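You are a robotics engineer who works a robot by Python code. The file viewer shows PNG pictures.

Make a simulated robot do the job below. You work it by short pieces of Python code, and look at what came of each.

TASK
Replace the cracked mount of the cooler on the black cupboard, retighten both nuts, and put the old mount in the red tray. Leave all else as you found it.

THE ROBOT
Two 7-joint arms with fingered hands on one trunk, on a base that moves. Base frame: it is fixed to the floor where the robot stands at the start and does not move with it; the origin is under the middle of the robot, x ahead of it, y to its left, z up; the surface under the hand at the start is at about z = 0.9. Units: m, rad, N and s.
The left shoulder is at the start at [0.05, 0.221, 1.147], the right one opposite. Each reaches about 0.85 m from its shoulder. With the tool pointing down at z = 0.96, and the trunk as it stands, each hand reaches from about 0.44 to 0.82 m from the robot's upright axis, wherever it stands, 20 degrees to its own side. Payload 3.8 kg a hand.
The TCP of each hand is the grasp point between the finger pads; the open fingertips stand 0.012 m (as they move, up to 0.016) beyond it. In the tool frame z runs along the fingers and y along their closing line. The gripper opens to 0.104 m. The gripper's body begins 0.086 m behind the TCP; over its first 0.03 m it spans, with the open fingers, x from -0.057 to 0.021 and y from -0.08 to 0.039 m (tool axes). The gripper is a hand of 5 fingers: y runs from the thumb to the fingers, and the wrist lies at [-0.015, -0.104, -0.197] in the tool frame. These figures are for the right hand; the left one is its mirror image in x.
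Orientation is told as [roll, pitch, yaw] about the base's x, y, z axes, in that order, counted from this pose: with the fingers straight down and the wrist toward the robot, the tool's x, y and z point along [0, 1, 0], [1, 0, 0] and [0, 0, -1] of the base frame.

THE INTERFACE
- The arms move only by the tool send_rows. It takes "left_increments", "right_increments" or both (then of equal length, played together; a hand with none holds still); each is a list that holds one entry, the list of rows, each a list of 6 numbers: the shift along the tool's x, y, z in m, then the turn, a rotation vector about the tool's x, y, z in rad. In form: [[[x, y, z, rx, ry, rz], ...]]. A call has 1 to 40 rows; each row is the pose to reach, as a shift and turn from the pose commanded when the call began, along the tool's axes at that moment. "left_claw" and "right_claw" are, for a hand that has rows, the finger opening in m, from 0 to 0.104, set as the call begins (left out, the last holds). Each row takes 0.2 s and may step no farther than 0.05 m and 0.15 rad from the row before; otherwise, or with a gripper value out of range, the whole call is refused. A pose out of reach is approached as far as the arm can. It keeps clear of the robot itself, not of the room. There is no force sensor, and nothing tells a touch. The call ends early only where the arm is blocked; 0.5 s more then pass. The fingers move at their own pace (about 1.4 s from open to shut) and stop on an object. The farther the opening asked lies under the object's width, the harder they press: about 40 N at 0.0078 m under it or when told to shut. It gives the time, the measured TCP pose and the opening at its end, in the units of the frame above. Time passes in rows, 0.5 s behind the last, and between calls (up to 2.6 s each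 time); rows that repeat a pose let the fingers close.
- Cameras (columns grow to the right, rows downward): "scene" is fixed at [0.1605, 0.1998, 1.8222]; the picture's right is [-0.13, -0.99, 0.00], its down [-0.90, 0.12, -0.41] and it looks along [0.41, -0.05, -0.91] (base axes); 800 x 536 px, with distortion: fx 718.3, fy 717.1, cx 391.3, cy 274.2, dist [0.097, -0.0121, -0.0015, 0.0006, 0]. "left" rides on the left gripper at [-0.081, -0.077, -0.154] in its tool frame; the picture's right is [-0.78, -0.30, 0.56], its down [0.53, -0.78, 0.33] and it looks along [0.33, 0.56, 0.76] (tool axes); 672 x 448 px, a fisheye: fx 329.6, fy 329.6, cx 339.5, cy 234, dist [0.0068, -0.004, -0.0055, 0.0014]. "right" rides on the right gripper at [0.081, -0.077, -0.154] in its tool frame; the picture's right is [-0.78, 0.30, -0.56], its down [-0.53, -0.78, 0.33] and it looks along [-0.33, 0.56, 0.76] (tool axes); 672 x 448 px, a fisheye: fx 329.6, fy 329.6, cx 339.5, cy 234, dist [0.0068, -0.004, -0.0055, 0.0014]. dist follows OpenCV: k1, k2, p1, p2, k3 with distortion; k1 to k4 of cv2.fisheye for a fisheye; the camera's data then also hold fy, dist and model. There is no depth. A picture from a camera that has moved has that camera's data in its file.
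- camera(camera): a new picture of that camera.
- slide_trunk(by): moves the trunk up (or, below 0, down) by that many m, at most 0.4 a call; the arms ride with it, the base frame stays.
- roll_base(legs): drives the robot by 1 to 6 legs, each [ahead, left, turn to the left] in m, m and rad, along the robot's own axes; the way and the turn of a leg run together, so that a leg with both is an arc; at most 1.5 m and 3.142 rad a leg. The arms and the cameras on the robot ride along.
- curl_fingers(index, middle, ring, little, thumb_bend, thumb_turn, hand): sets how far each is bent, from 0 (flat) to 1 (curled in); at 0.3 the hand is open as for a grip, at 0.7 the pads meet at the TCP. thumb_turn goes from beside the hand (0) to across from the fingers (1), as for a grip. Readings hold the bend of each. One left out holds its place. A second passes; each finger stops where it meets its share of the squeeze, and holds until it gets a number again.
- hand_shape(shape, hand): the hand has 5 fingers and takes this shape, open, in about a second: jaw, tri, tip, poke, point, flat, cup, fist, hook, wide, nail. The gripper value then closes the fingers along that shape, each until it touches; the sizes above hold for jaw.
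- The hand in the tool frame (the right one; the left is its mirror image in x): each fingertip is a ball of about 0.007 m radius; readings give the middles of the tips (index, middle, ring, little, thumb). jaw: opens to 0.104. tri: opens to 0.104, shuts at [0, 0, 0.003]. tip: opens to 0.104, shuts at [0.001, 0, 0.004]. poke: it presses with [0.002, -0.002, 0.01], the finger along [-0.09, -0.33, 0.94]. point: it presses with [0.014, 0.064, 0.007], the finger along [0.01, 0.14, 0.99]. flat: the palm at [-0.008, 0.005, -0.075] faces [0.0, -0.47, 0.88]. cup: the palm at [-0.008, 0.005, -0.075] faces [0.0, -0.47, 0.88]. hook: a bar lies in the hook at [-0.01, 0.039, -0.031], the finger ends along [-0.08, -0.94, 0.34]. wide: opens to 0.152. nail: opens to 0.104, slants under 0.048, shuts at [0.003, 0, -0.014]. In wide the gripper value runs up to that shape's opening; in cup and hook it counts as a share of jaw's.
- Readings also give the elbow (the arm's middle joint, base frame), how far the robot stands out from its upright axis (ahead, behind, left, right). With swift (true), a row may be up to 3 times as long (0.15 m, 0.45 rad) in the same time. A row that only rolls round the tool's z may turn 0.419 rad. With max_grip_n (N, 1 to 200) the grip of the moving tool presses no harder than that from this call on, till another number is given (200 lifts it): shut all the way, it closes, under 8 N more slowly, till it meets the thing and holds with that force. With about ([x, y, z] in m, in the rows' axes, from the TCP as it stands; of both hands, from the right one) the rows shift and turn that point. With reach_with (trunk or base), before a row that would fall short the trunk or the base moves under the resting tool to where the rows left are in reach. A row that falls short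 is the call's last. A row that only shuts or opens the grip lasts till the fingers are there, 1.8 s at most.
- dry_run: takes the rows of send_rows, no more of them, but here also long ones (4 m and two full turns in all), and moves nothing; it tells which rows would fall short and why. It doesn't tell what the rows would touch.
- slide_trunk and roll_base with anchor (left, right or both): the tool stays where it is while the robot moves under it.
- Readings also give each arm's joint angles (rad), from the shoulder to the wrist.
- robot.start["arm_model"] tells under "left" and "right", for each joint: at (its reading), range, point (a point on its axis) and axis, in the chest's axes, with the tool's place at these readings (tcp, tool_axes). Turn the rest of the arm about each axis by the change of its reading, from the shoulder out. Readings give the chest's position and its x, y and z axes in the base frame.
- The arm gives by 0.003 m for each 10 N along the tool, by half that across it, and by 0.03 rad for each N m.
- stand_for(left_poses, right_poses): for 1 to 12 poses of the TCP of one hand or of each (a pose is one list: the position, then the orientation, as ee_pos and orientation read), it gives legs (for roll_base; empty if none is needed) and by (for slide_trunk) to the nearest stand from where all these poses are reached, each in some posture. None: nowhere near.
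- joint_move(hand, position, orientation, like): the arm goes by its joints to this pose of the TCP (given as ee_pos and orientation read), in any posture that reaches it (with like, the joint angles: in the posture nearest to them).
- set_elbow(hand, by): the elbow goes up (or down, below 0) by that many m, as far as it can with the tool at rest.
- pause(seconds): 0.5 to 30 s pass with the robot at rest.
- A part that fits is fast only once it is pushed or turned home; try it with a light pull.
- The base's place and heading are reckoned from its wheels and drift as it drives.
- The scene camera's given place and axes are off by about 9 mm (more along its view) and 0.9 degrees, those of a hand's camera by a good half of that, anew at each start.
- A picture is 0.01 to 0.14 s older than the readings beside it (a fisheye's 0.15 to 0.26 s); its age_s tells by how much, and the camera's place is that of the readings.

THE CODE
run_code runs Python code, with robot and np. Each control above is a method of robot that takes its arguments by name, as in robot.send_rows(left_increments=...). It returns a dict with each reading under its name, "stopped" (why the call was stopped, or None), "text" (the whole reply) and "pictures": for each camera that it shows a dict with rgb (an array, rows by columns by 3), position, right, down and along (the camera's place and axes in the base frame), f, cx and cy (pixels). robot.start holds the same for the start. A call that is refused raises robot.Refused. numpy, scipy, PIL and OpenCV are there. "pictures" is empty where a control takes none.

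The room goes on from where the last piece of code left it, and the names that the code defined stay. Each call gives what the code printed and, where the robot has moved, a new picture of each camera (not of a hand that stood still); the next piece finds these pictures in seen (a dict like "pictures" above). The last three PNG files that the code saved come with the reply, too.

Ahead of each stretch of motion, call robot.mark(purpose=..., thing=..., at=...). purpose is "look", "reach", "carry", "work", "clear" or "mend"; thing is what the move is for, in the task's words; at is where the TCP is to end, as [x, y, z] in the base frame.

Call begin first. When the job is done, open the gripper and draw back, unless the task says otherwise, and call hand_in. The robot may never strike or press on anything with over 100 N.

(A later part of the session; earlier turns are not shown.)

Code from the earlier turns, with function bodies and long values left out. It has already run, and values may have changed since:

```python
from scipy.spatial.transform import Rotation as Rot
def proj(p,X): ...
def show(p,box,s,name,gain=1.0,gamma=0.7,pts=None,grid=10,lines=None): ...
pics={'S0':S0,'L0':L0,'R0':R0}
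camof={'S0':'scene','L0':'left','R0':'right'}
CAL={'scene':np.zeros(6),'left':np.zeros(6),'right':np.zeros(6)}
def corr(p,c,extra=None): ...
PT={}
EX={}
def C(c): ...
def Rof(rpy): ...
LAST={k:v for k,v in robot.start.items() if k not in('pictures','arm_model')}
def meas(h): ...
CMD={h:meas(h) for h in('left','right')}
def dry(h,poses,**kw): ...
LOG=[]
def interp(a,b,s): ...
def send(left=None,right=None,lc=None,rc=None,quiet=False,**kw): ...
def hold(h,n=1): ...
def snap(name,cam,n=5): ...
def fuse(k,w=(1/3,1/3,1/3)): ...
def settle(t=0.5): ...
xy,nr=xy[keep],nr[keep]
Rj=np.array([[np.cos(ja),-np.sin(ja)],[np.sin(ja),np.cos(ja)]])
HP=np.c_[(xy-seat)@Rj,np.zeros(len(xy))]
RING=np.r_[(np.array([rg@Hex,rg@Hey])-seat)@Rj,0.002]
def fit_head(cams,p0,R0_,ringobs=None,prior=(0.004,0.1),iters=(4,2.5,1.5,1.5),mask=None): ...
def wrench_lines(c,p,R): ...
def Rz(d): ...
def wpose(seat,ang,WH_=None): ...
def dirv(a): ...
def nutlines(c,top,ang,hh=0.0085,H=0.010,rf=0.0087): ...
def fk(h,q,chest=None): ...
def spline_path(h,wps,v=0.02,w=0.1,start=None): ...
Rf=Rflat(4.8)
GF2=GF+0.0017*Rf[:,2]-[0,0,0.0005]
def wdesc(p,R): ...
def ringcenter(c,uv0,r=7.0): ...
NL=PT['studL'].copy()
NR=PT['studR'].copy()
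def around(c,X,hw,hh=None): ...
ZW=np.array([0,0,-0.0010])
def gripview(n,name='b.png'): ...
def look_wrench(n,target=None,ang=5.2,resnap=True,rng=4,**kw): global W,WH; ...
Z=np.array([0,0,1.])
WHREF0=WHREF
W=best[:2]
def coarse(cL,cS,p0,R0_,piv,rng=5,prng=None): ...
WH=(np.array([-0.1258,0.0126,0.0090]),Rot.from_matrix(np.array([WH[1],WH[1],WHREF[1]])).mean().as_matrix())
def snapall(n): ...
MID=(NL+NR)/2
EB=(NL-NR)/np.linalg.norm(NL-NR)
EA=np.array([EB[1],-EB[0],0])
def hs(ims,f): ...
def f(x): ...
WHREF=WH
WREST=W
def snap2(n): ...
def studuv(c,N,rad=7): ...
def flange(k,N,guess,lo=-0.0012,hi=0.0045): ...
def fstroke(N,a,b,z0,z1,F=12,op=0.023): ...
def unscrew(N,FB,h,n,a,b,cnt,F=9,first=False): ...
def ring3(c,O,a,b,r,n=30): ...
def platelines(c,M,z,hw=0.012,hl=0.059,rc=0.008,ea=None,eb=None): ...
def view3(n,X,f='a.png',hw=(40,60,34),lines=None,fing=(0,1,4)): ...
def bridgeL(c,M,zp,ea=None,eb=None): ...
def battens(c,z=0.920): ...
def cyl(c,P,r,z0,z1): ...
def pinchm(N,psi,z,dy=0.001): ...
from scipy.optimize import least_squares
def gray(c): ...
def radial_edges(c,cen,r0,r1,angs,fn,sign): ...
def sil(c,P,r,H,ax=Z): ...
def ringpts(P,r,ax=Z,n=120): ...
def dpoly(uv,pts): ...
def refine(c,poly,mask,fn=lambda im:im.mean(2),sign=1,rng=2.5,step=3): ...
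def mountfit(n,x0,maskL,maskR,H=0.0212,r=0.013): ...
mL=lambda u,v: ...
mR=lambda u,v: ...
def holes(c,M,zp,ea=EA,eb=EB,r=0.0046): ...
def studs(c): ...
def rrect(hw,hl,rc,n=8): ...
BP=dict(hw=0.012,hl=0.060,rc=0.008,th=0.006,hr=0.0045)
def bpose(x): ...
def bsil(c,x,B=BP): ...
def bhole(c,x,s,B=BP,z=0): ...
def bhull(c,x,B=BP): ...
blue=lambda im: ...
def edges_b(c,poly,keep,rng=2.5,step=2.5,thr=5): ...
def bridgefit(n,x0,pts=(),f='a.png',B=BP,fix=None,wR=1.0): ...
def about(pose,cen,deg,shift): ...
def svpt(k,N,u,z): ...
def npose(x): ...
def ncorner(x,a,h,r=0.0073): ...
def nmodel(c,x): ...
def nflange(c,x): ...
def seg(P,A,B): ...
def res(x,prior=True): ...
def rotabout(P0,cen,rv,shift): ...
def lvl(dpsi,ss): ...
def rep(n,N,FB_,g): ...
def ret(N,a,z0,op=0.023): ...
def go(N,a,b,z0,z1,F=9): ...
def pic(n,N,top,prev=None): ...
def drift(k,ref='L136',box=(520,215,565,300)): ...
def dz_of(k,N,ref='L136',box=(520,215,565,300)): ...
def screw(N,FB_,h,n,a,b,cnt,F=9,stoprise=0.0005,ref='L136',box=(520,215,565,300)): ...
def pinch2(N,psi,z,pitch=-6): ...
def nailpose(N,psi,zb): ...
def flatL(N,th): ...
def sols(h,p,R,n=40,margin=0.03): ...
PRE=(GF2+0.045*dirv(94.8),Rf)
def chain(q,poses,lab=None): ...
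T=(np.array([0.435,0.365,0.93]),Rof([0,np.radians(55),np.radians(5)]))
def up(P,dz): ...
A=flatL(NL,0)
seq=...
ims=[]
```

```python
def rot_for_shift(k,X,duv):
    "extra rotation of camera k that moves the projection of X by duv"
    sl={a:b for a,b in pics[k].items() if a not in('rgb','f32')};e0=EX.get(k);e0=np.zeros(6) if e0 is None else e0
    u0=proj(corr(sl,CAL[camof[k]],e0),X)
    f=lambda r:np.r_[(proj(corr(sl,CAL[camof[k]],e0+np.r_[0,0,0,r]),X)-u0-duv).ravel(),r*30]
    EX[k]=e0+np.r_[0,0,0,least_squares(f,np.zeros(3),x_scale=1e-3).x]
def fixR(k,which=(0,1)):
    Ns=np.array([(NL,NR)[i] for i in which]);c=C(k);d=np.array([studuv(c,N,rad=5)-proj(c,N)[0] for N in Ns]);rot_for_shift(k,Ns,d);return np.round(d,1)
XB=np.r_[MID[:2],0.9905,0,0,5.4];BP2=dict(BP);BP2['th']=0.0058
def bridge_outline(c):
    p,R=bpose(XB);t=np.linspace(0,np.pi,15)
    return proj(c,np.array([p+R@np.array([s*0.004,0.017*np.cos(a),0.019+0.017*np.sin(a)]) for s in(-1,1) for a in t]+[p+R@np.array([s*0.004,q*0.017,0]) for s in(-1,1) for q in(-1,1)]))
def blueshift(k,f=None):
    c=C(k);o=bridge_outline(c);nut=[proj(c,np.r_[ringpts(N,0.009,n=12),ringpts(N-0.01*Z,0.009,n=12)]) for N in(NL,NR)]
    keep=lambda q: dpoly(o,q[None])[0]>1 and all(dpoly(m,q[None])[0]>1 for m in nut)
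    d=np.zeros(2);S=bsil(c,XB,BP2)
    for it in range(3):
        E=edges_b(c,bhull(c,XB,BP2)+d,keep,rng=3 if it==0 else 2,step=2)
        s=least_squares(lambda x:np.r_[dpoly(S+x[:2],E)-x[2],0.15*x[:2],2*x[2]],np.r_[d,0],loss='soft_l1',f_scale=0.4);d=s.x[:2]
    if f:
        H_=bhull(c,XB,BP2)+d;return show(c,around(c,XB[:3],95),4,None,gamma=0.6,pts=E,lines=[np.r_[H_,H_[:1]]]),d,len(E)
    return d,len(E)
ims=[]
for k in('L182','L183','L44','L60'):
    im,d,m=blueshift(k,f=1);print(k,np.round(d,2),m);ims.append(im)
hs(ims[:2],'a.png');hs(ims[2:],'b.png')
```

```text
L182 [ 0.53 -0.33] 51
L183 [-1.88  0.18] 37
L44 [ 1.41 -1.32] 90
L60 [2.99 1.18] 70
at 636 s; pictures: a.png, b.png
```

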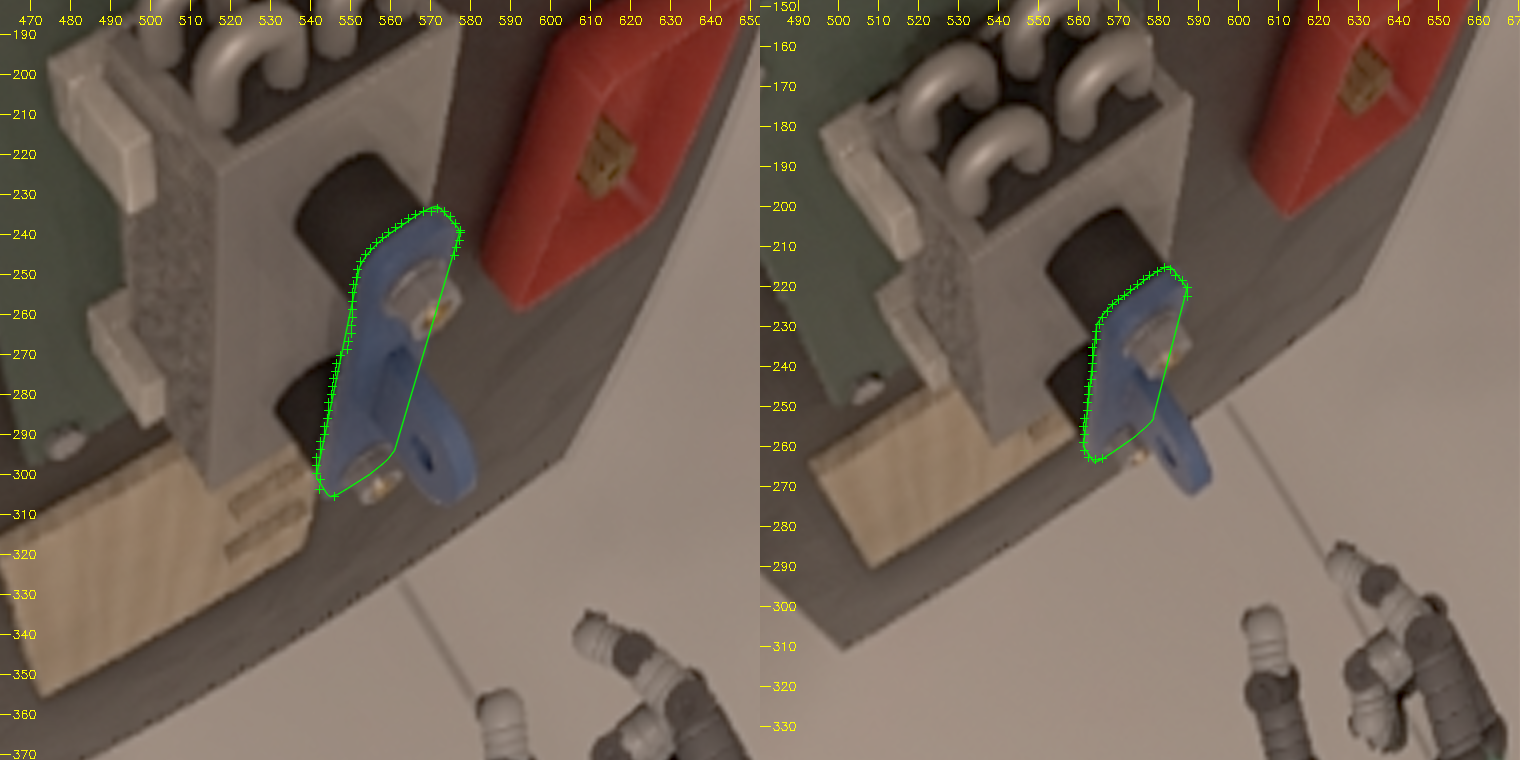

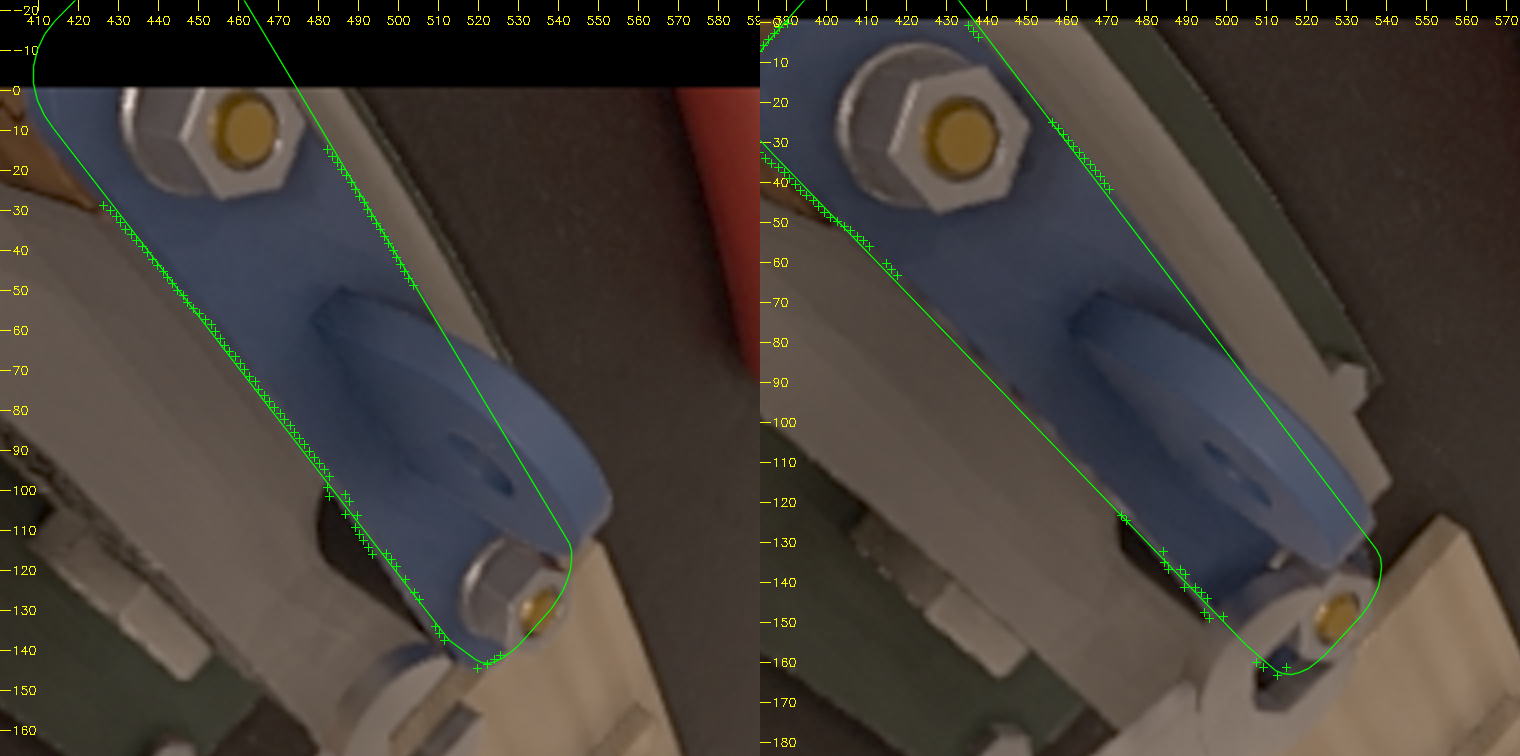

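```python
def look3(n,N,ang,resnap=True,rng=4,fixL=True,useR=True):
    global WH,W,WHREF
    kL,kS,kR=f'L{n}',f'S{n}',f'R{n}';i=0 if N is NL else 1
    if resnap:
        snap(kL,'left',5);fuse(kL);snap(kS,'scene',5);snap(kR,'right',5);fuse(kR,(0.5,0.5,0))
    EX.pop(kL,None);EX.pop(kR,None)
    dR=fixR(kR,(i,));dL=None
    if fixL:
        c=C(kL);rad=0.004/np.linalg.norm(N-c['position'])*330
        d=studuv(c,N,rad=rad+1)-proj(c,N)[0];dL=np.round(d,1)
        if np.linalg.norm(d)<5: rot_for_shift(kL,N[None],d[None])
    pm,Rm=CMD['left']
    p0,R0_,sc=coarse(C(kL),C(kS),pm+Rm@WHREF[0],Rm@WHREF[1],pm,rng)
    ruv=np.array(ringcenter(C(kS),proj(C(kS),pm+Rm@(WHREF[0]+WHREF[1]@RING))[0]+[0,1.0],r=7.6))-[0,1.0]
    p,R,s=fit_head([C(kL),C(kS)]+([C(kR)] if useR else []),p0,R0_,ringobs=[(C(kS),ruv)],iters=(2,1.5,1.5),prior=(0.003,0.06))
    W=(p,R);WH=(Rm.T@(p-pm),Rm.T@R)
    print(LAST['t'],wdesc(*W),'in tool',np.round(WH[0],4),'score',round(sc,2),'cost',round(s.cost,1),'ring in tool',np.round(WH[0]+WH[1]@RING,4),'res',np.round(ruv-proj(C(kS),p+R@RING)[0],1),'fix',dL,dR)
    target=N+ZW;d=p-target;print('seat rel nut: along %.1f lateral(left) %.1f up %.1f mm'%(d@dirv(ang)*1e3,d@dirv(ang+90)*1e3,d[2]*1e3),'tips',np.round(np.array(LAST['left_fingertips'])[[0,1,4]]*1e3,1).tolist())
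    ctr=(target+p)/2 if np.linalg.norm(d)<0.045 else p;ims=[]
    for k,hw in((kL,48),(kR,34),(kS,22)):
        c=C(k);ims.append(show(c,around(c,ctr,hw),330/hw,None,lines=wrench_lines(c,*W)+nutlines(c,N-0.0008*Z,ang,H=0.009)[:1],gamma=0.6))
    hs(ims,'a.png')
wps=[(PRE[0]+[0,0,0.02],Rf),(GF2+0.028*dirv(94.8)+0.002*Z,Rf),(GF2+0.002*dirv(94.8),Rf)]
ps=spline_path('left',wps,v=0.018)
for p,R in ps: print(np.round(p,4))
r=send(left=ps,lc=0.028);settle(0.5)
snapall(184);gripview(184)
pm,Rm=meas('left');print('shank in tool',np.round(Rm.T@(WREST[0]+WREST[1]@RING-pm),4),np.round(Rm.T@(WREST[0]-pm),4))
c=C('L184');show(c,(280,90,540,330),4,'a.png',gamma=0.6,lines=wrench_lines(c,*WREST),grid=20)
```

```text
[0.346  0.225  0.9804]
[0.3461 0.2247 0.9672]
[0.3463 0.2237 0.9498]
[0.3466 0.222  0.934 ]
[0.347  0.2195 0.9196]
[0.348  0.2083 0.9054]
[0.3492 0.1937 0.9018]
[0.3502 0.1815 0.9011]
[0.3506 0.177  0.901 ]
t=638.2 left cmd [0.3506 0.177  0.901 ] [-94.8  90.    0. ] err mm [-0.5  0.5 -0.4] deg [ 0.02 -0.04 -0.15] grip 0.0277
shank in tool [ 0.0264 -0.007   0.0017] [-0.1247 -0.0052  0.0027]
at 639 s; pictures: scene, left, b.png, a.png
```

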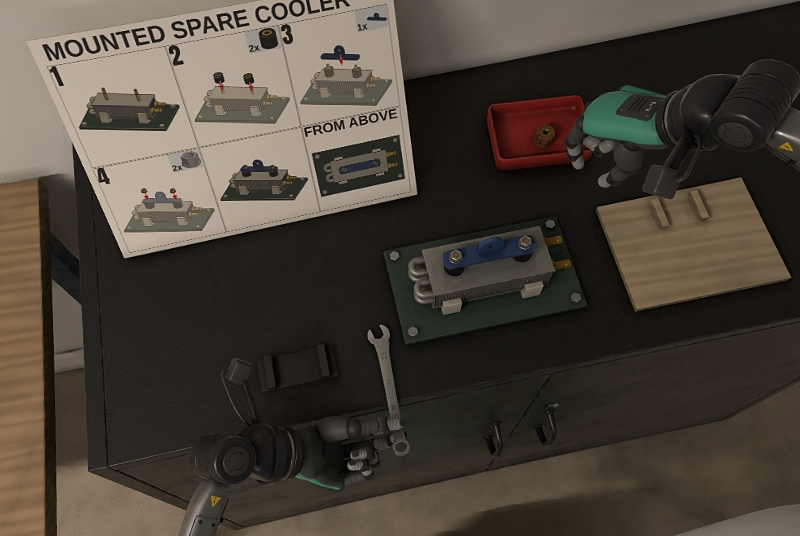

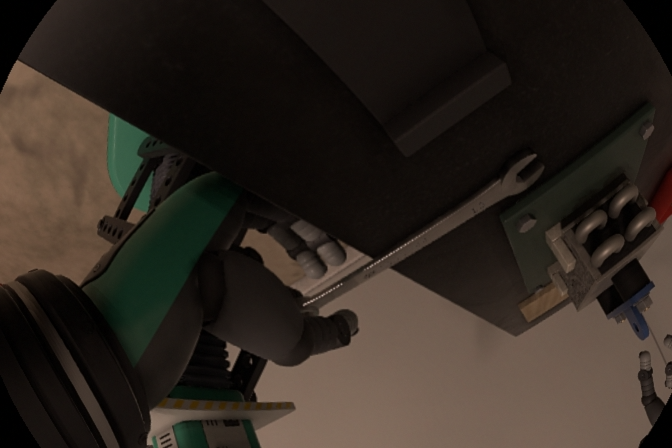

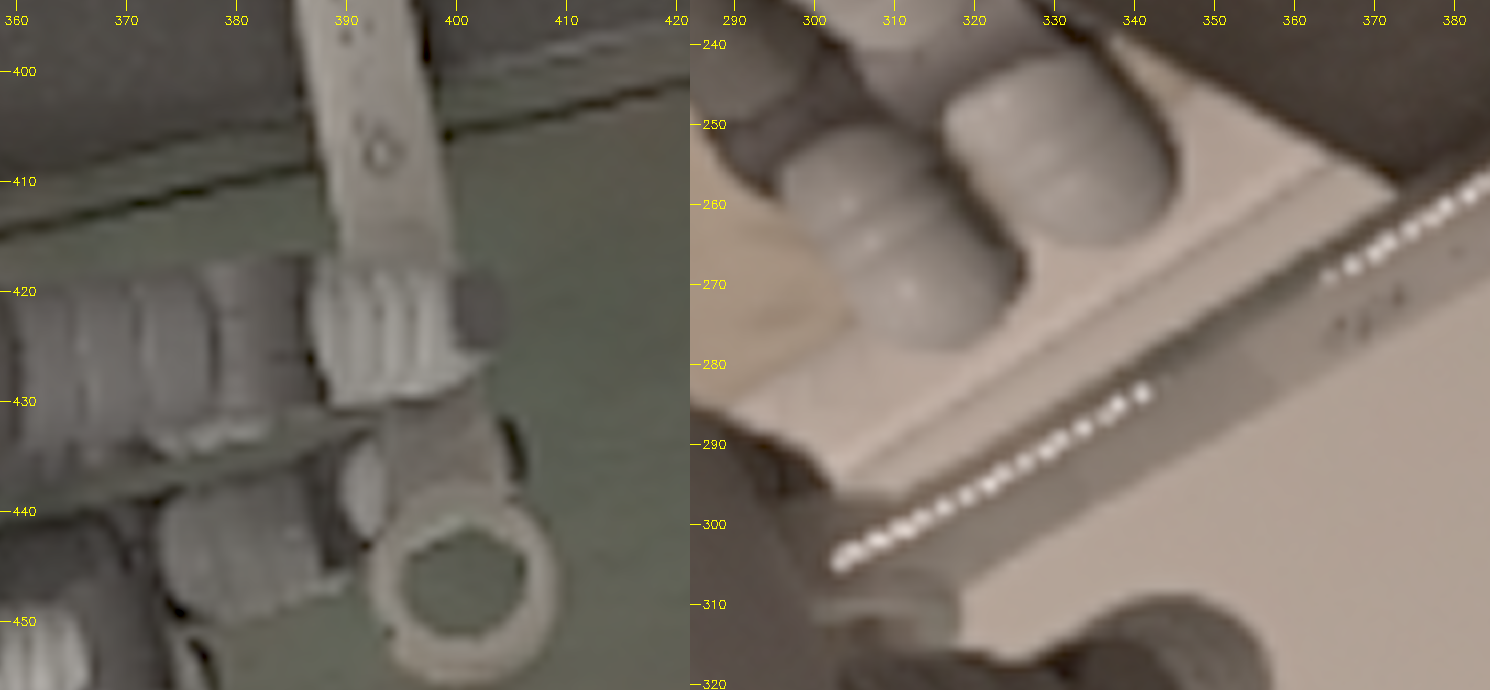

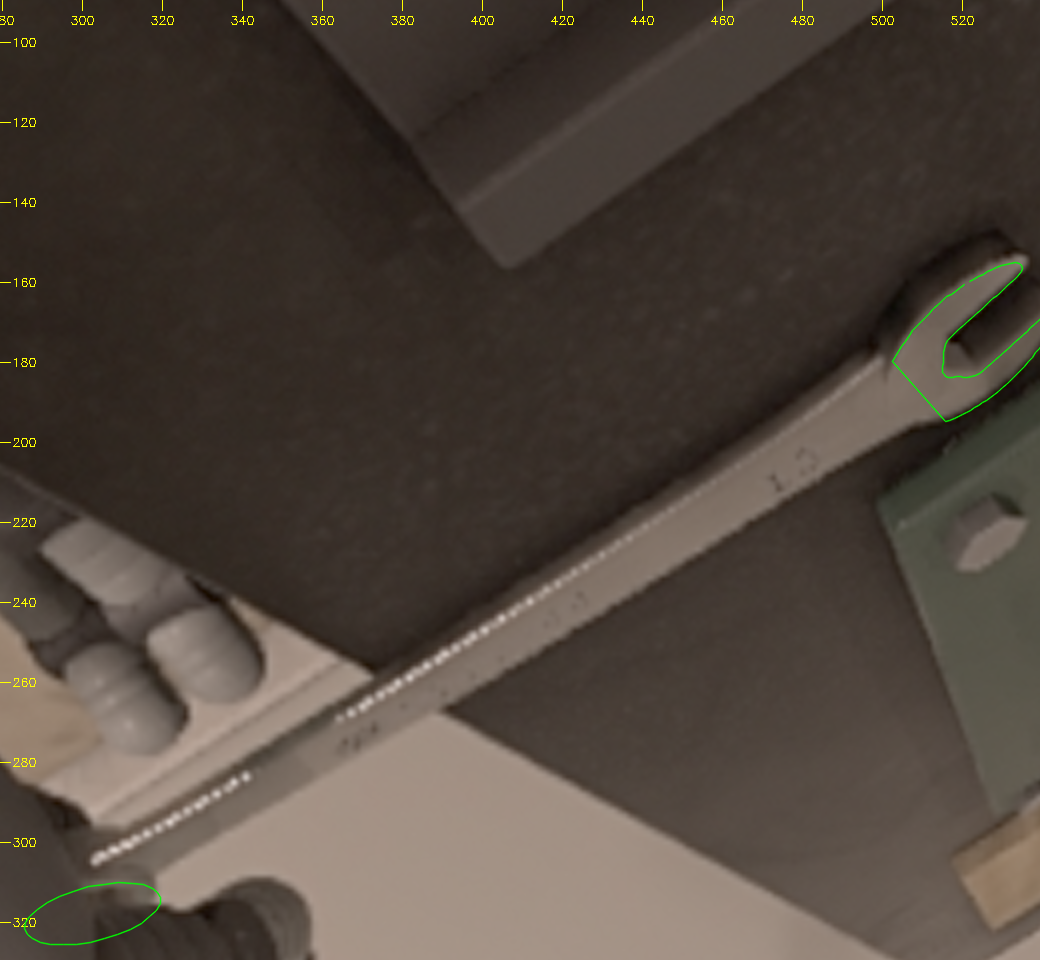

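```python
G=(GF2+[0,0.0006,0.0005],Rf)
r=send(left=[G],quiet=True)
r=send(left=hold('left',1),lc=0.0005,max_grip_n=16)
print(np.round(np.array(LAST['left_fingertips'])[[0,1,4]]*1e3,1).tolist())
robot.mark(purpose='carry',thing='spanner to the right nut',at=[float(x) for x in flatL(NR,53)[0]])
r=send(left=[(G[0]+dz*Z,Rf) for dz in(0.002,0.007,0.016,0.028)])
snap('L185','left',5);fuse('L185');snap('S185','scene',5)
WHREF=WHREF0
look_wrench(185,resnap=False);print(np.round(np.array(LAST['left_fingertips'])[[0,1,4]]*1e3,1).tolist())
gripview(185)
hs([show(C(k),around(C(k),W[0],hw),330/hw,None,lines=wrench_lines(C(k),*W),gamma=0.6) for k,hw in(('L185',45),('S185',22))],'a.png')
```

```text
t=641.0 left cmd [0.3508 0.1756 0.9015] [-94.8  90.    0. ] err mm [ 0.1 -0.  -1.8] deg [ 0.07 -0.08 -0.26] grip 0.0
[[-9.4, 4.1, 4.2], [6.1, 4.1, 3.8], [-0.6, -9.7, 2.9]]
t=642.3 left cmd [0.3508 0.1756 0.9295] [-94.8  90.    0. ] err mm [ 0.2 -0.4 -0.4] deg [ 0.1   0.03 -0.09] grip 0.0
Traceback (most recent call last):
  File "code76", line 32, in look_wrench
    p0,R0_,sc=coarse(C(kL),C(kS),pm+Rm@WHREF[0],Rm@WHREF[1],pm,rng)
              ~~~~~~^^^^^^^^^^^^^^^^^^^^^^^^^^^^^^^^^^^^^^^^^^^^^^^
  File "code99", line 14, in coarse
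    res.append((sc2(*mk(yw,pt,0,dl)),yw,pt,dl))
                ~~~^^^^^^^^^^^^^^^^^
  File "code99", line 9, in <lambda>
    sc2=lambda p,R:(lambda x,y:x+y+min(x,y))(edge_score(a,gL,p,R),edge_score(b,gS,p,R))
                                             ~~~~~~~~~~^^^^^^^^^^
  File "code76", line 3, in edge_score
    X=p+HP@R.T;N=HN@R.T;d=0.0007 if c['model']=='fisheye' else 0.0009
                 ~~^~~~
ValueError: setting an array element with a sequence. The requested array has an inhomogeneous shape after 2 dimensions. The detected shape was (2, 3) + inhomogeneous part.
at 642 s; pictures: scene, left
```

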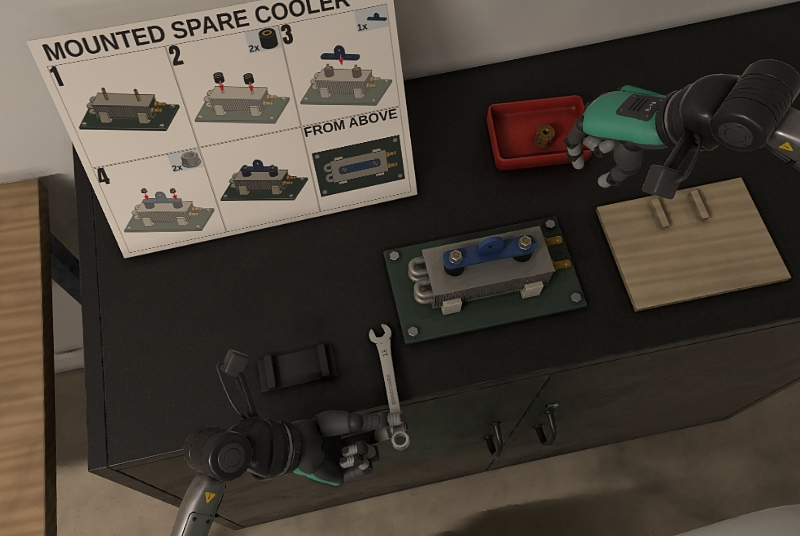

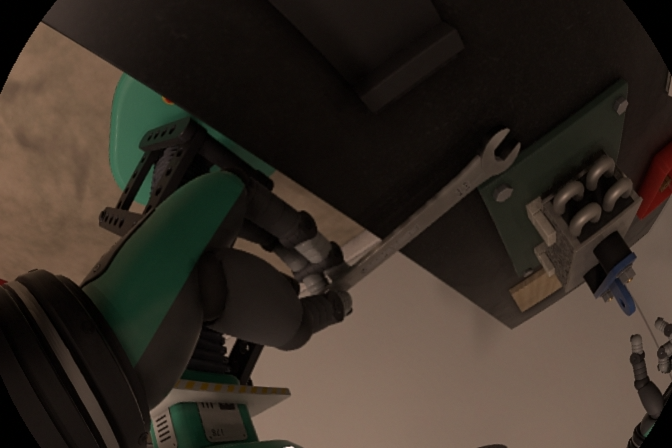

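```python
import linecache,re
print(nr.shape,Rj.shape)
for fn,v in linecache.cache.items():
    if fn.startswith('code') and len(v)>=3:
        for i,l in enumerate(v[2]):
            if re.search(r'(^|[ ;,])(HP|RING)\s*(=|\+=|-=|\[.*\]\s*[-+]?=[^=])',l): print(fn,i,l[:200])
HN=np.c_[nr@Rj,np.zeros(len(HP))]
if (HN[np.argmax(HP[:,1])][1]<0): HN=-HN
tg_=np.gradient(HP[:,:2],axis=0);print('normal check',np.median(np.abs((tg_*HN[:,:2]).sum(1))/np.linalg.norm(tg_,axis=1)))
WHREF=WHREF0
look_wrench(185,resnap=False);print(np.round(np.array(LAST['left_fingertips'])[[0,1,4]]*1e3,1).tolist())
gripview(185)
hs([show(C(k),around(C(k),W[0],hw),330/hw,None,lines=wrench_lines(C(k),*W),gamma=0.6) for k,hw in(('L185',45),('S185',22))],'a.png')
```

```text
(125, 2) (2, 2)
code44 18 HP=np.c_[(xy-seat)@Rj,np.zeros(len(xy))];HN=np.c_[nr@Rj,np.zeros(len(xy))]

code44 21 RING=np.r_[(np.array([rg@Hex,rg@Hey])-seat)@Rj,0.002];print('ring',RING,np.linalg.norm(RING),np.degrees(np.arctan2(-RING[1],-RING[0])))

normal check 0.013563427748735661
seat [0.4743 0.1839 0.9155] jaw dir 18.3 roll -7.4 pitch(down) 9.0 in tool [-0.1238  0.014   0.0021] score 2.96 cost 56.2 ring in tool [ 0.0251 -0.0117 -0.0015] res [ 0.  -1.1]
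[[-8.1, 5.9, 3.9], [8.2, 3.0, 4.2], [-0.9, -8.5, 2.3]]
at 642 s; pictures: b.png, a.png
```

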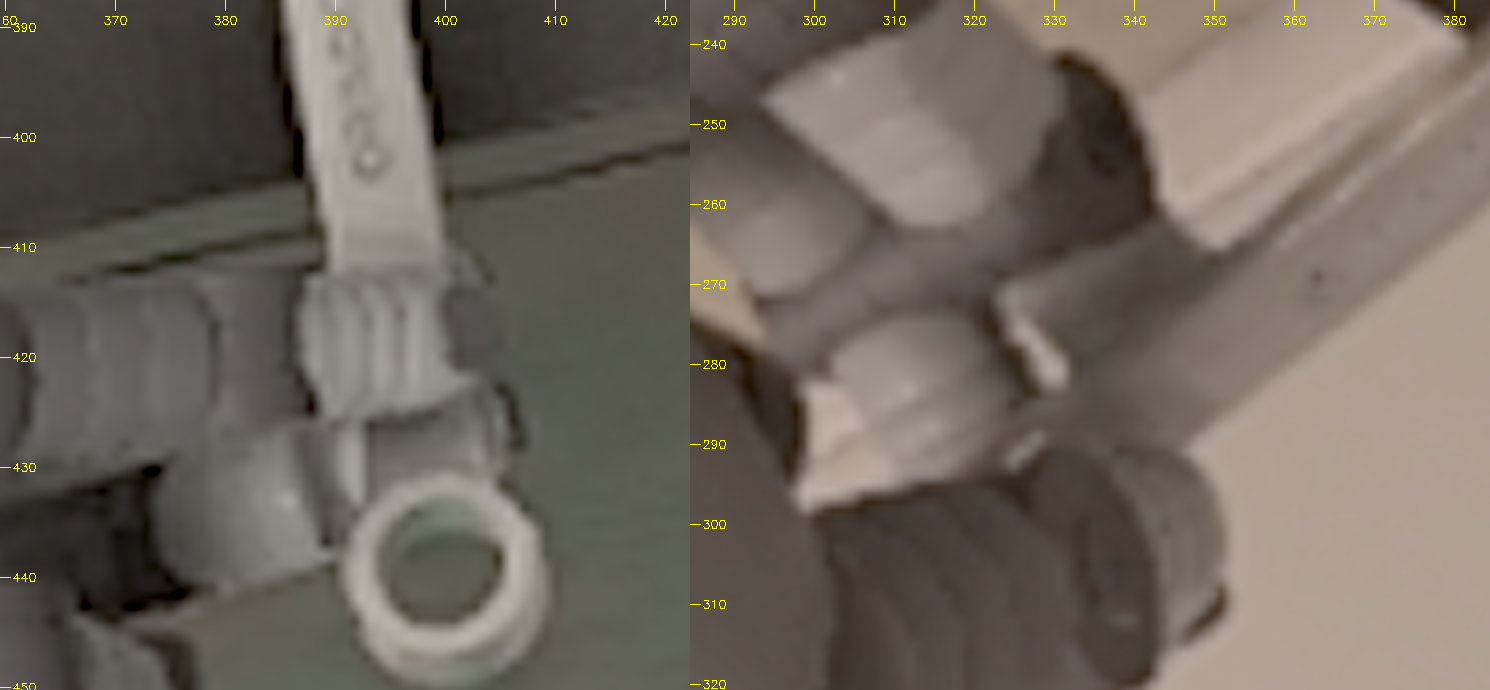

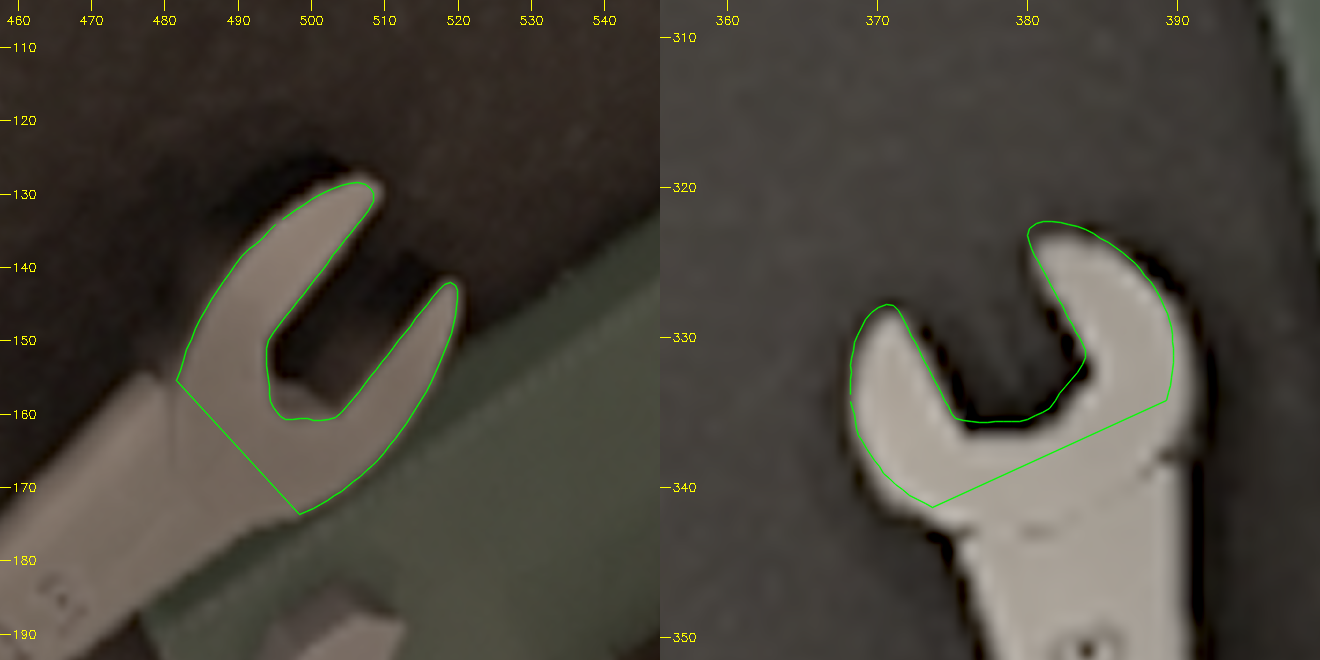

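```python
def lpose(seat,th,pitch,WH_=None):
    "hand pitched up by pitch about its own z; jaw toward th; seat at seat"
    ph,Rh=WH_ or WH
    R=Rf@Rot.from_rotvec([0,0,np.radians(pitch)]).as_matrix()
    j=R@Rh[:,0];R=Rz(th-np.degrees(np.arctan2(j[1],j[0])))@R
    return np.array(seat)-R@ph,R
t_=lpose([0,0,0],18,7.5);print('seat dir',np.round(-t_[0],4),wdesc(np.zeros(3),t_[1]@WH[1]))
THR=53.0
H1=lpose(NR+ZW-0.024*dirv(THR)+0.008*Z,THR,7.5)
wps=[lpose([0.474,0.178,0.965],19,3),lpose([0.478,0.13,1.005],24,6),lpose([0.493,0.02,1.014],40,7.5),H1]
ps=spline_path('left',wps,v=0.025,w=0.09)
for p,R in ps: print(np.round(p,3),np.round(p+R@WH[0],3))
print(dry('left',ps)['text'].split('\n')[0])
```

```text
seat dir [0.1243 0.0083 0.0023] seat [0. 0. 0.] jaw dir 18.0 roll -7.3 pitch(down) 1.5
[0.35  0.175 0.937] [0.474 0.184 0.924]
[0.35  0.173 0.956] [0.474 0.182 0.946]
[0.35  0.166 0.976] [0.474 0.177 0.969]
[0.351 0.147 0.992] [0.475 0.162 0.988]
[0.354 0.121 1.003] [0.477 0.14  1.001]
[0.357 0.097 1.007] [0.479 0.122 1.006]
[0.359 0.073 1.009] [0.48  0.103 1.008]
[0.363 0.048 1.01 ] [0.482 0.084 1.01 ]
[0.367 0.023 1.011] [0.485 0.064 1.012]
[ 0.372 -0.002  1.011] [0.488 0.045 1.013]
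[ 0.378 -0.026  1.012] [0.491 0.026 1.014]
[ 0.386 -0.048  1.011] [0.496 0.011 1.014]
[ 0.398 -0.069  1.01 ] [ 0.504 -0.004  1.012]
[ 0.413 -0.09   1.008] [ 0.515 -0.018  1.01 ]
[ 0.426 -0.104  1.006] [ 0.524 -0.028  1.008]
[ 0.43  -0.109  1.005] [ 0.527 -0.031  1.008]
left hand would fall short: row 7, 8, 9, 10, 11, 12, 13, 14, 15, 16 (row 7: joint 4 at its end (1 is at the shoulder); short by 0.022 m and 0.052 rad; another posture of the arm reaches the last pose; with reach_with the robot looks for a place from which the rows are in reach)
at 642 s; pictures: scene
```

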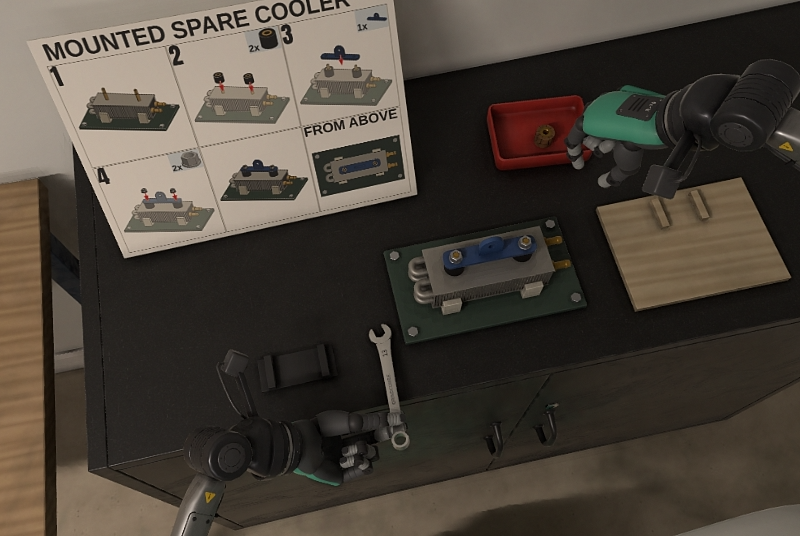

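```python
qn=np.array(LAST['left_joint angles']);qq=qn.copy();qq[3]=2.513;_,_,pts,_=fk('left',qq);SH=pts[1];print('min dist',np.linalg.norm(pts[5]-SH),SH)
WRI=np.array([0.015,-0.104,-0.197])
wd=lambda P:np.linalg.norm(P[0]+P[1]@WRI-SH)
for nm,N in(('R',NR),('L',NL)):
    for pitch in(0,4,7.5):
        print(nm,pitch,[round(wd(lpose(N+ZW-b*dirv(th),th,pitch)),3) for th,b in((55,0.024),(55,0.017),(55,0),(45,0),(35,0),(20,0))])
wps=[lpose([0.476,0.178,0.965],18,3),lpose([0.490,0.13,1.005],15,6),lpose([0.503,0.03,1.014],22,7.5),lpose([0.513,-0.022,1.012],40,7.5),H1]
ps=spline_path('left',wps,v=0.025,w=0.09)
for P in ps: print(np.round(P[0],3),np.round(P[0]+P[1]@WH[0],3),round(wd(P),3))
print(dry('left',ps)['text'].split('\n')[0])
```

```text
min dist 0.2504150054712093 [0.0513236  0.22120002 1.14661066]
R 0 [np.float64(0.311), np.float64(0.311), np.float64(0.311), np.float64(0.302), np.float64(0.306), np.float64(0.335)]
R 4 [np.float64(0.312), np.float64(0.311), np.float64(0.31), np.float64(0.299), np.float64(0.301), np.float64(0.328)]
R 7.5 [np.float64(0.312), np.float64(0.312), np.float64(0.31), np.float64(0.297), np.float64(0.297), np.float64(0.323)]
L 0 [np.float64(0.257), np.float64(0.258), np.float64(0.262), np.float64(0.265), np.float64(0.281), np.float64(0.325)]
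L 4 [np.float64(0.255), np.float64(0.256), np.float64(0.26), np.float64(0.26), np.float64(0.275), np.float64(0.317)]
L 7.5 [np.float64(0.255), np.float64(0.256), np.float64(0.259), np.float64(0.257), np.float64(0.271), np.float64(0.312)]
[0.351 0.175 0.936] [0.474 0.184 0.923] 0.324
[0.351 0.174 0.956] [0.475 0.182 0.946] 0.316
[0.352 0.168 0.977] [0.477 0.176 0.97 ] 0.308
[0.359 0.151 0.996] [0.483 0.156 0.992] 0.305
[0.365 0.128 1.006] [0.49  0.13  1.005] 0.303
[0.369 0.106 1.008] [0.493 0.111 1.008] 0.294
[0.372 0.082 1.01 ] [0.496 0.09  1.01 ] 0.285
[0.374 0.056 1.011] [0.498 0.068 1.012] 0.278
[0.377 0.031 1.012] [0.501 0.045 1.013] 0.274
[0.381 0.006 1.012] [0.504 0.026 1.014] 0.27
[ 0.385 -0.02   1.011] [0.506 0.01  1.014] 0.264
[ 0.391 -0.046  1.011] [ 0.509 -0.006  1.013] 0.265
[ 0.398 -0.068  1.01 ] [ 0.512 -0.018  1.012] 0.27
[ 0.406 -0.085  1.009] [ 0.515 -0.025  1.011] 0.279
[ 0.417 -0.099  1.007] [ 0.52 -0.03  1.01] 0.291
[ 0.427 -0.107  1.006] [ 0.525 -0.031  1.008] 0.302
[ 0.43  -0.109  1.005] [ 0.527 -0.031  1.008] 0.306
every row is in reach
at 642 s; pictures: scene
```

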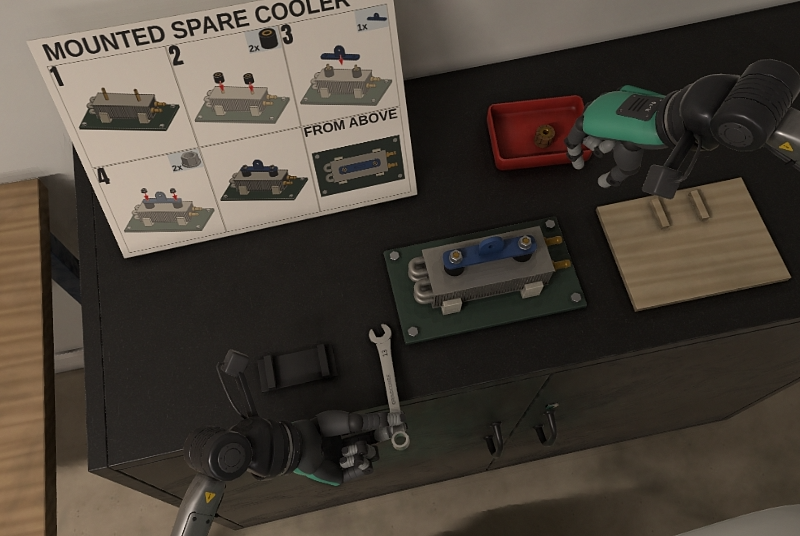

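```python
r=send(left=ps);settle(0.5)
WHREF=WH
look3(186,NR,THR)
```

```text
t=646.0 left cmd [ 0.4299 -0.1092  1.0054] [-90.   82.5  39.8] err mm [0.3 0.6 0.9] deg [0.07 0.22 0.09] grip 0.0
646.5 seat [ 0.5264 -0.0303  1.003 ] jaw dir 54.2 roll -8.4 pitch(down) 2.2 in tool [-0.1232  0.0187  0.0011] score 2.93 cost 112.7 ring in tool [ 0.0254 -0.0088  0.0007] res [0.3 0.2] fix [3.2 2.6] [[-0.1  1.2]]
seat rel nut: along -23.7 lateral(left) 0.9 up 3.3 mm tips [[-8.1, 5.9, 3.9], [9.4, 2.3, 4.6], [1.0, -9.4, 1.5]]
at 647 s; pictures: scene, left, a.png
```

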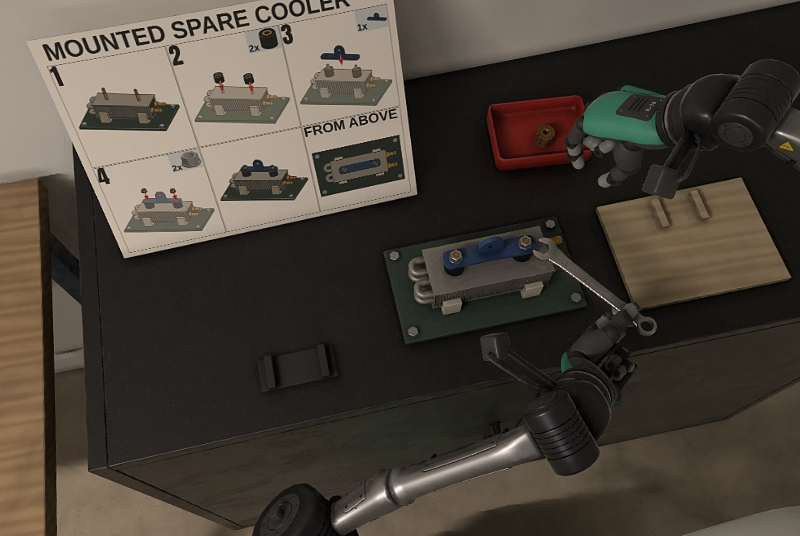

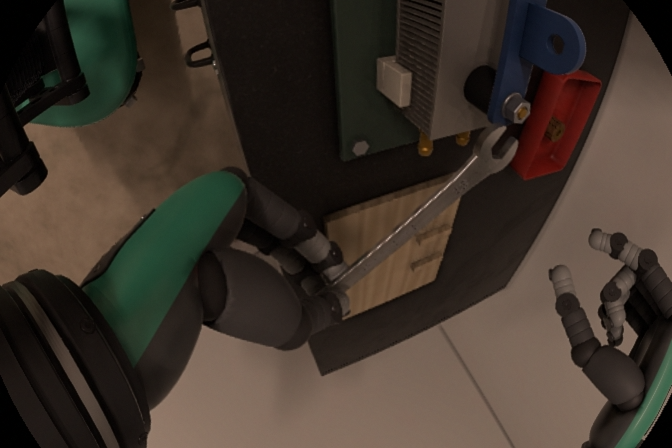

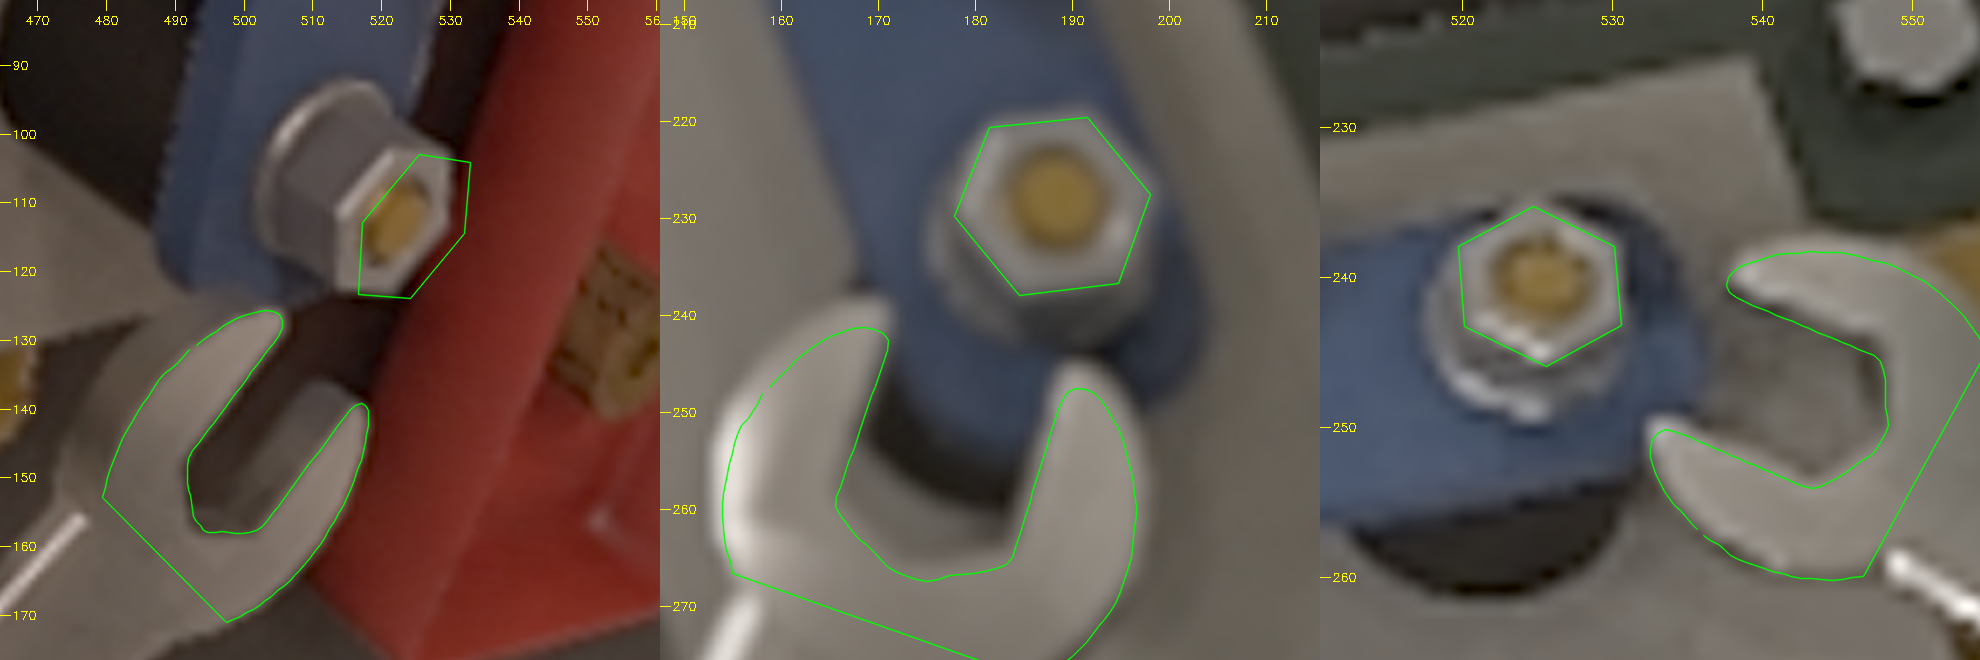

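```python
def studuv(c,N,rad=7):
    u,v=proj(c,N)[0];img=c['f32']
    for it in range(5):
        y0,x0=max(0,int(round(v))-14),int(round(u))-14;w=img[y0:y0+29,x0:x0+29];yy,xx=np.mgrid[y0:y0+w.shape[0],x0:x0+w.shape[1]]
        sc=(w[...,1]-w[...,2])/(w.sum(2)+10);m=np.clip((sc-0.07)/0.05,0,1)*(np.hypot(xx-u,yy-v)<rad+2)*(w[...,1]>0.55*w[...,0])
        u,v=(m*xx).sum()/m.sum(),(m*yy).sum()/m.sum()
    return np.array([u,v])
look3(186,NR,THR,resnap=False)
for cams in(('L186','S186'),('L186','R186')):
    p,R,s=fit_head([C(k) for k in cams],*W,iters=(2,1.5,1.5),prior=(0.003,0.06));d=p-NR-ZW
    print(cams,wdesc(p,R),np.round([d@dirv(THR)*1e3,d@dirv(THR+90)*1e3,d[2]*1e3],1))
```

```text
646.5 seat [ 0.526  -0.0298  1.006 ] jaw dir 54.2 roll -8.4 pitch(down) 1.4 in tool [-0.1237  0.0156  0.0004] score 2.92 cost 47.5 ring in tool [ 0.0253 -0.0096  0.0002] res [0.4 0.1] fix [-1.1  0.7] [[-0.1  1.2]]
seat rel nut: along -23.5 lateral(left) 1.5 up 6.3 mm tips [[-8.1, 5.9, 3.9], [9.4, 2.3, 4.6], [1.0, -9.4, 1.5]]
('L186', 'S186') seat [ 0.5261 -0.0299  1.0059] jaw dir 53.6 roll -8.6 pitch(down) 1.6 [-23.5   1.4   6.2]
('L186', 'R186') seat [ 0.526  -0.0297  1.006 ] jaw dir 54.0 roll -8.3 pitch(down) 1.3 [-23.4   1.6   6.3]
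at 647 s; pictures: a.png
```

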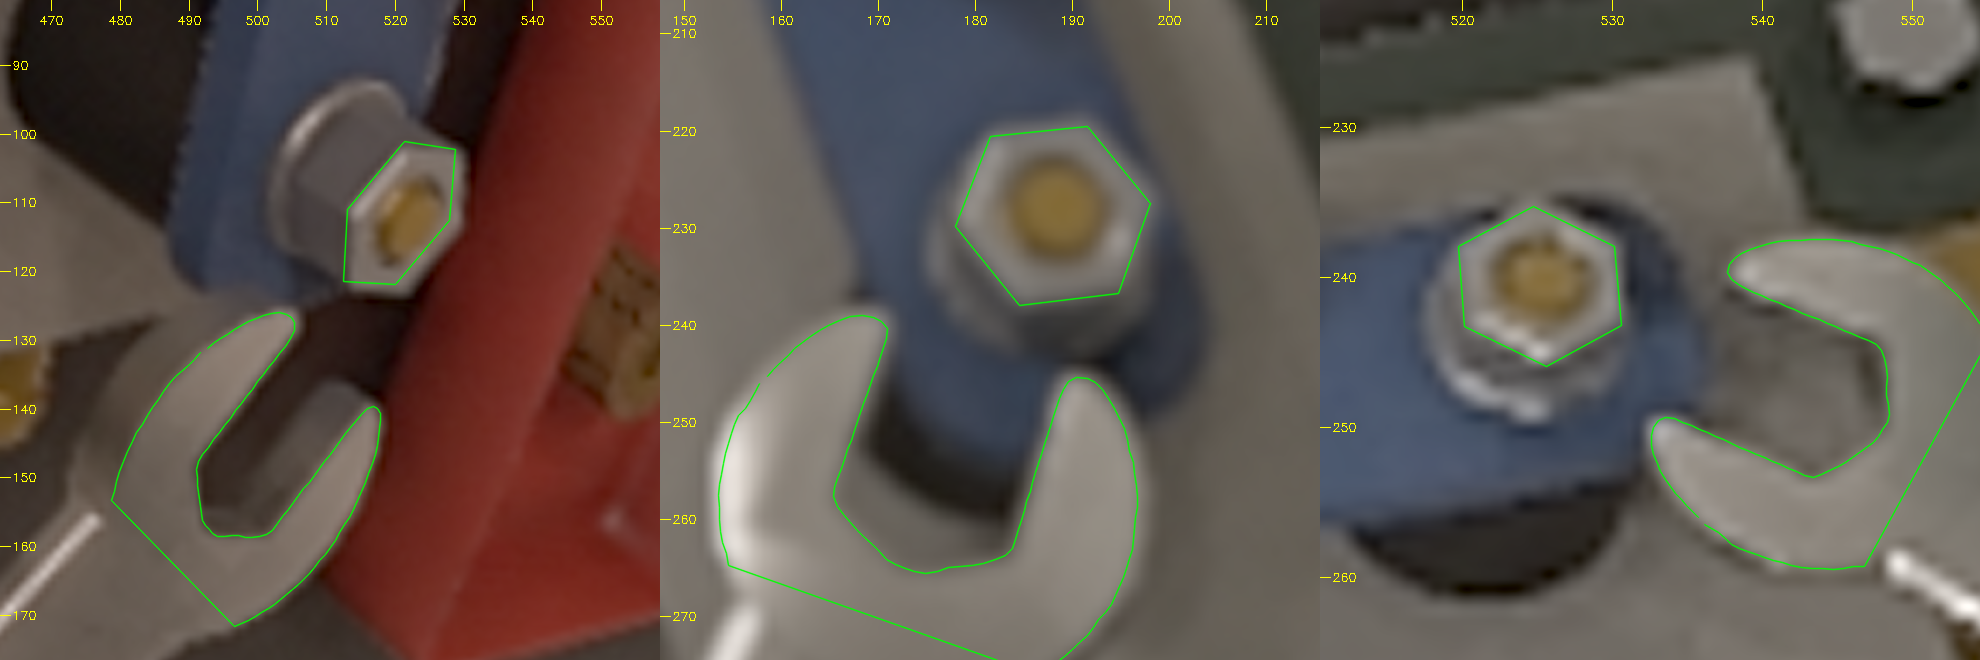

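```python
P1=wpose(NR+ZW-0.0175*dirv(THR)+0.0008*Z,THR)
print(np.round(P1[0],4),wd(P1),[round(wd(wpose(NL+ZW-b*dirv(55),55)),3) for b in(0.024,0.017,0)])
P0=CMD['left'];s0=W[0];s1=P1[0]+P1[1]@WH[0]
ps=[]
for s in(0.12,0.38,0.68,0.9,1):
    R=interp(P0,P1,s)[1];ps.append((s0+(s1-s0)*s-R@WH[0],R))
r=send(left=ps);settle(0.5)
WHREF=WH
look3(187,NR,THR)
```

```text
[ 0.4325 -0.1026  0.997 ] 0.3180607631611407 [np.float64(0.265), np.float64(0.266), np.float64(0.269)]
t=647.8 left cmd [ 0.4325 -0.1026  0.997 ] [-46.3  77.8  81.4] err mm [ 0.  -0.5 -0.2] deg [ 0.03  0.1  -0.  ] grip 0.0
648.3 seat [ 0.5311 -0.0274  1.0026] jaw dir 52.5 roll 0.2 pitch(down) -0.3 in tool [-0.1234  0.0133  0.0014] score 2.87 cost 48.0 ring in tool [ 0.0258 -0.0109  0.0001] res [1. 0.] fix [-1.7  0.4] [[0.1 1.1]]
seat rel nut: along -18.5 lateral(left) -1.1 up 2.9 mm tips [[-8.1, 5.9, 3.9], [9.4, 2.3, 4.6], [1.0, -9.4, 1.5]]
at 648 s; pictures: scene, left, a.png
```

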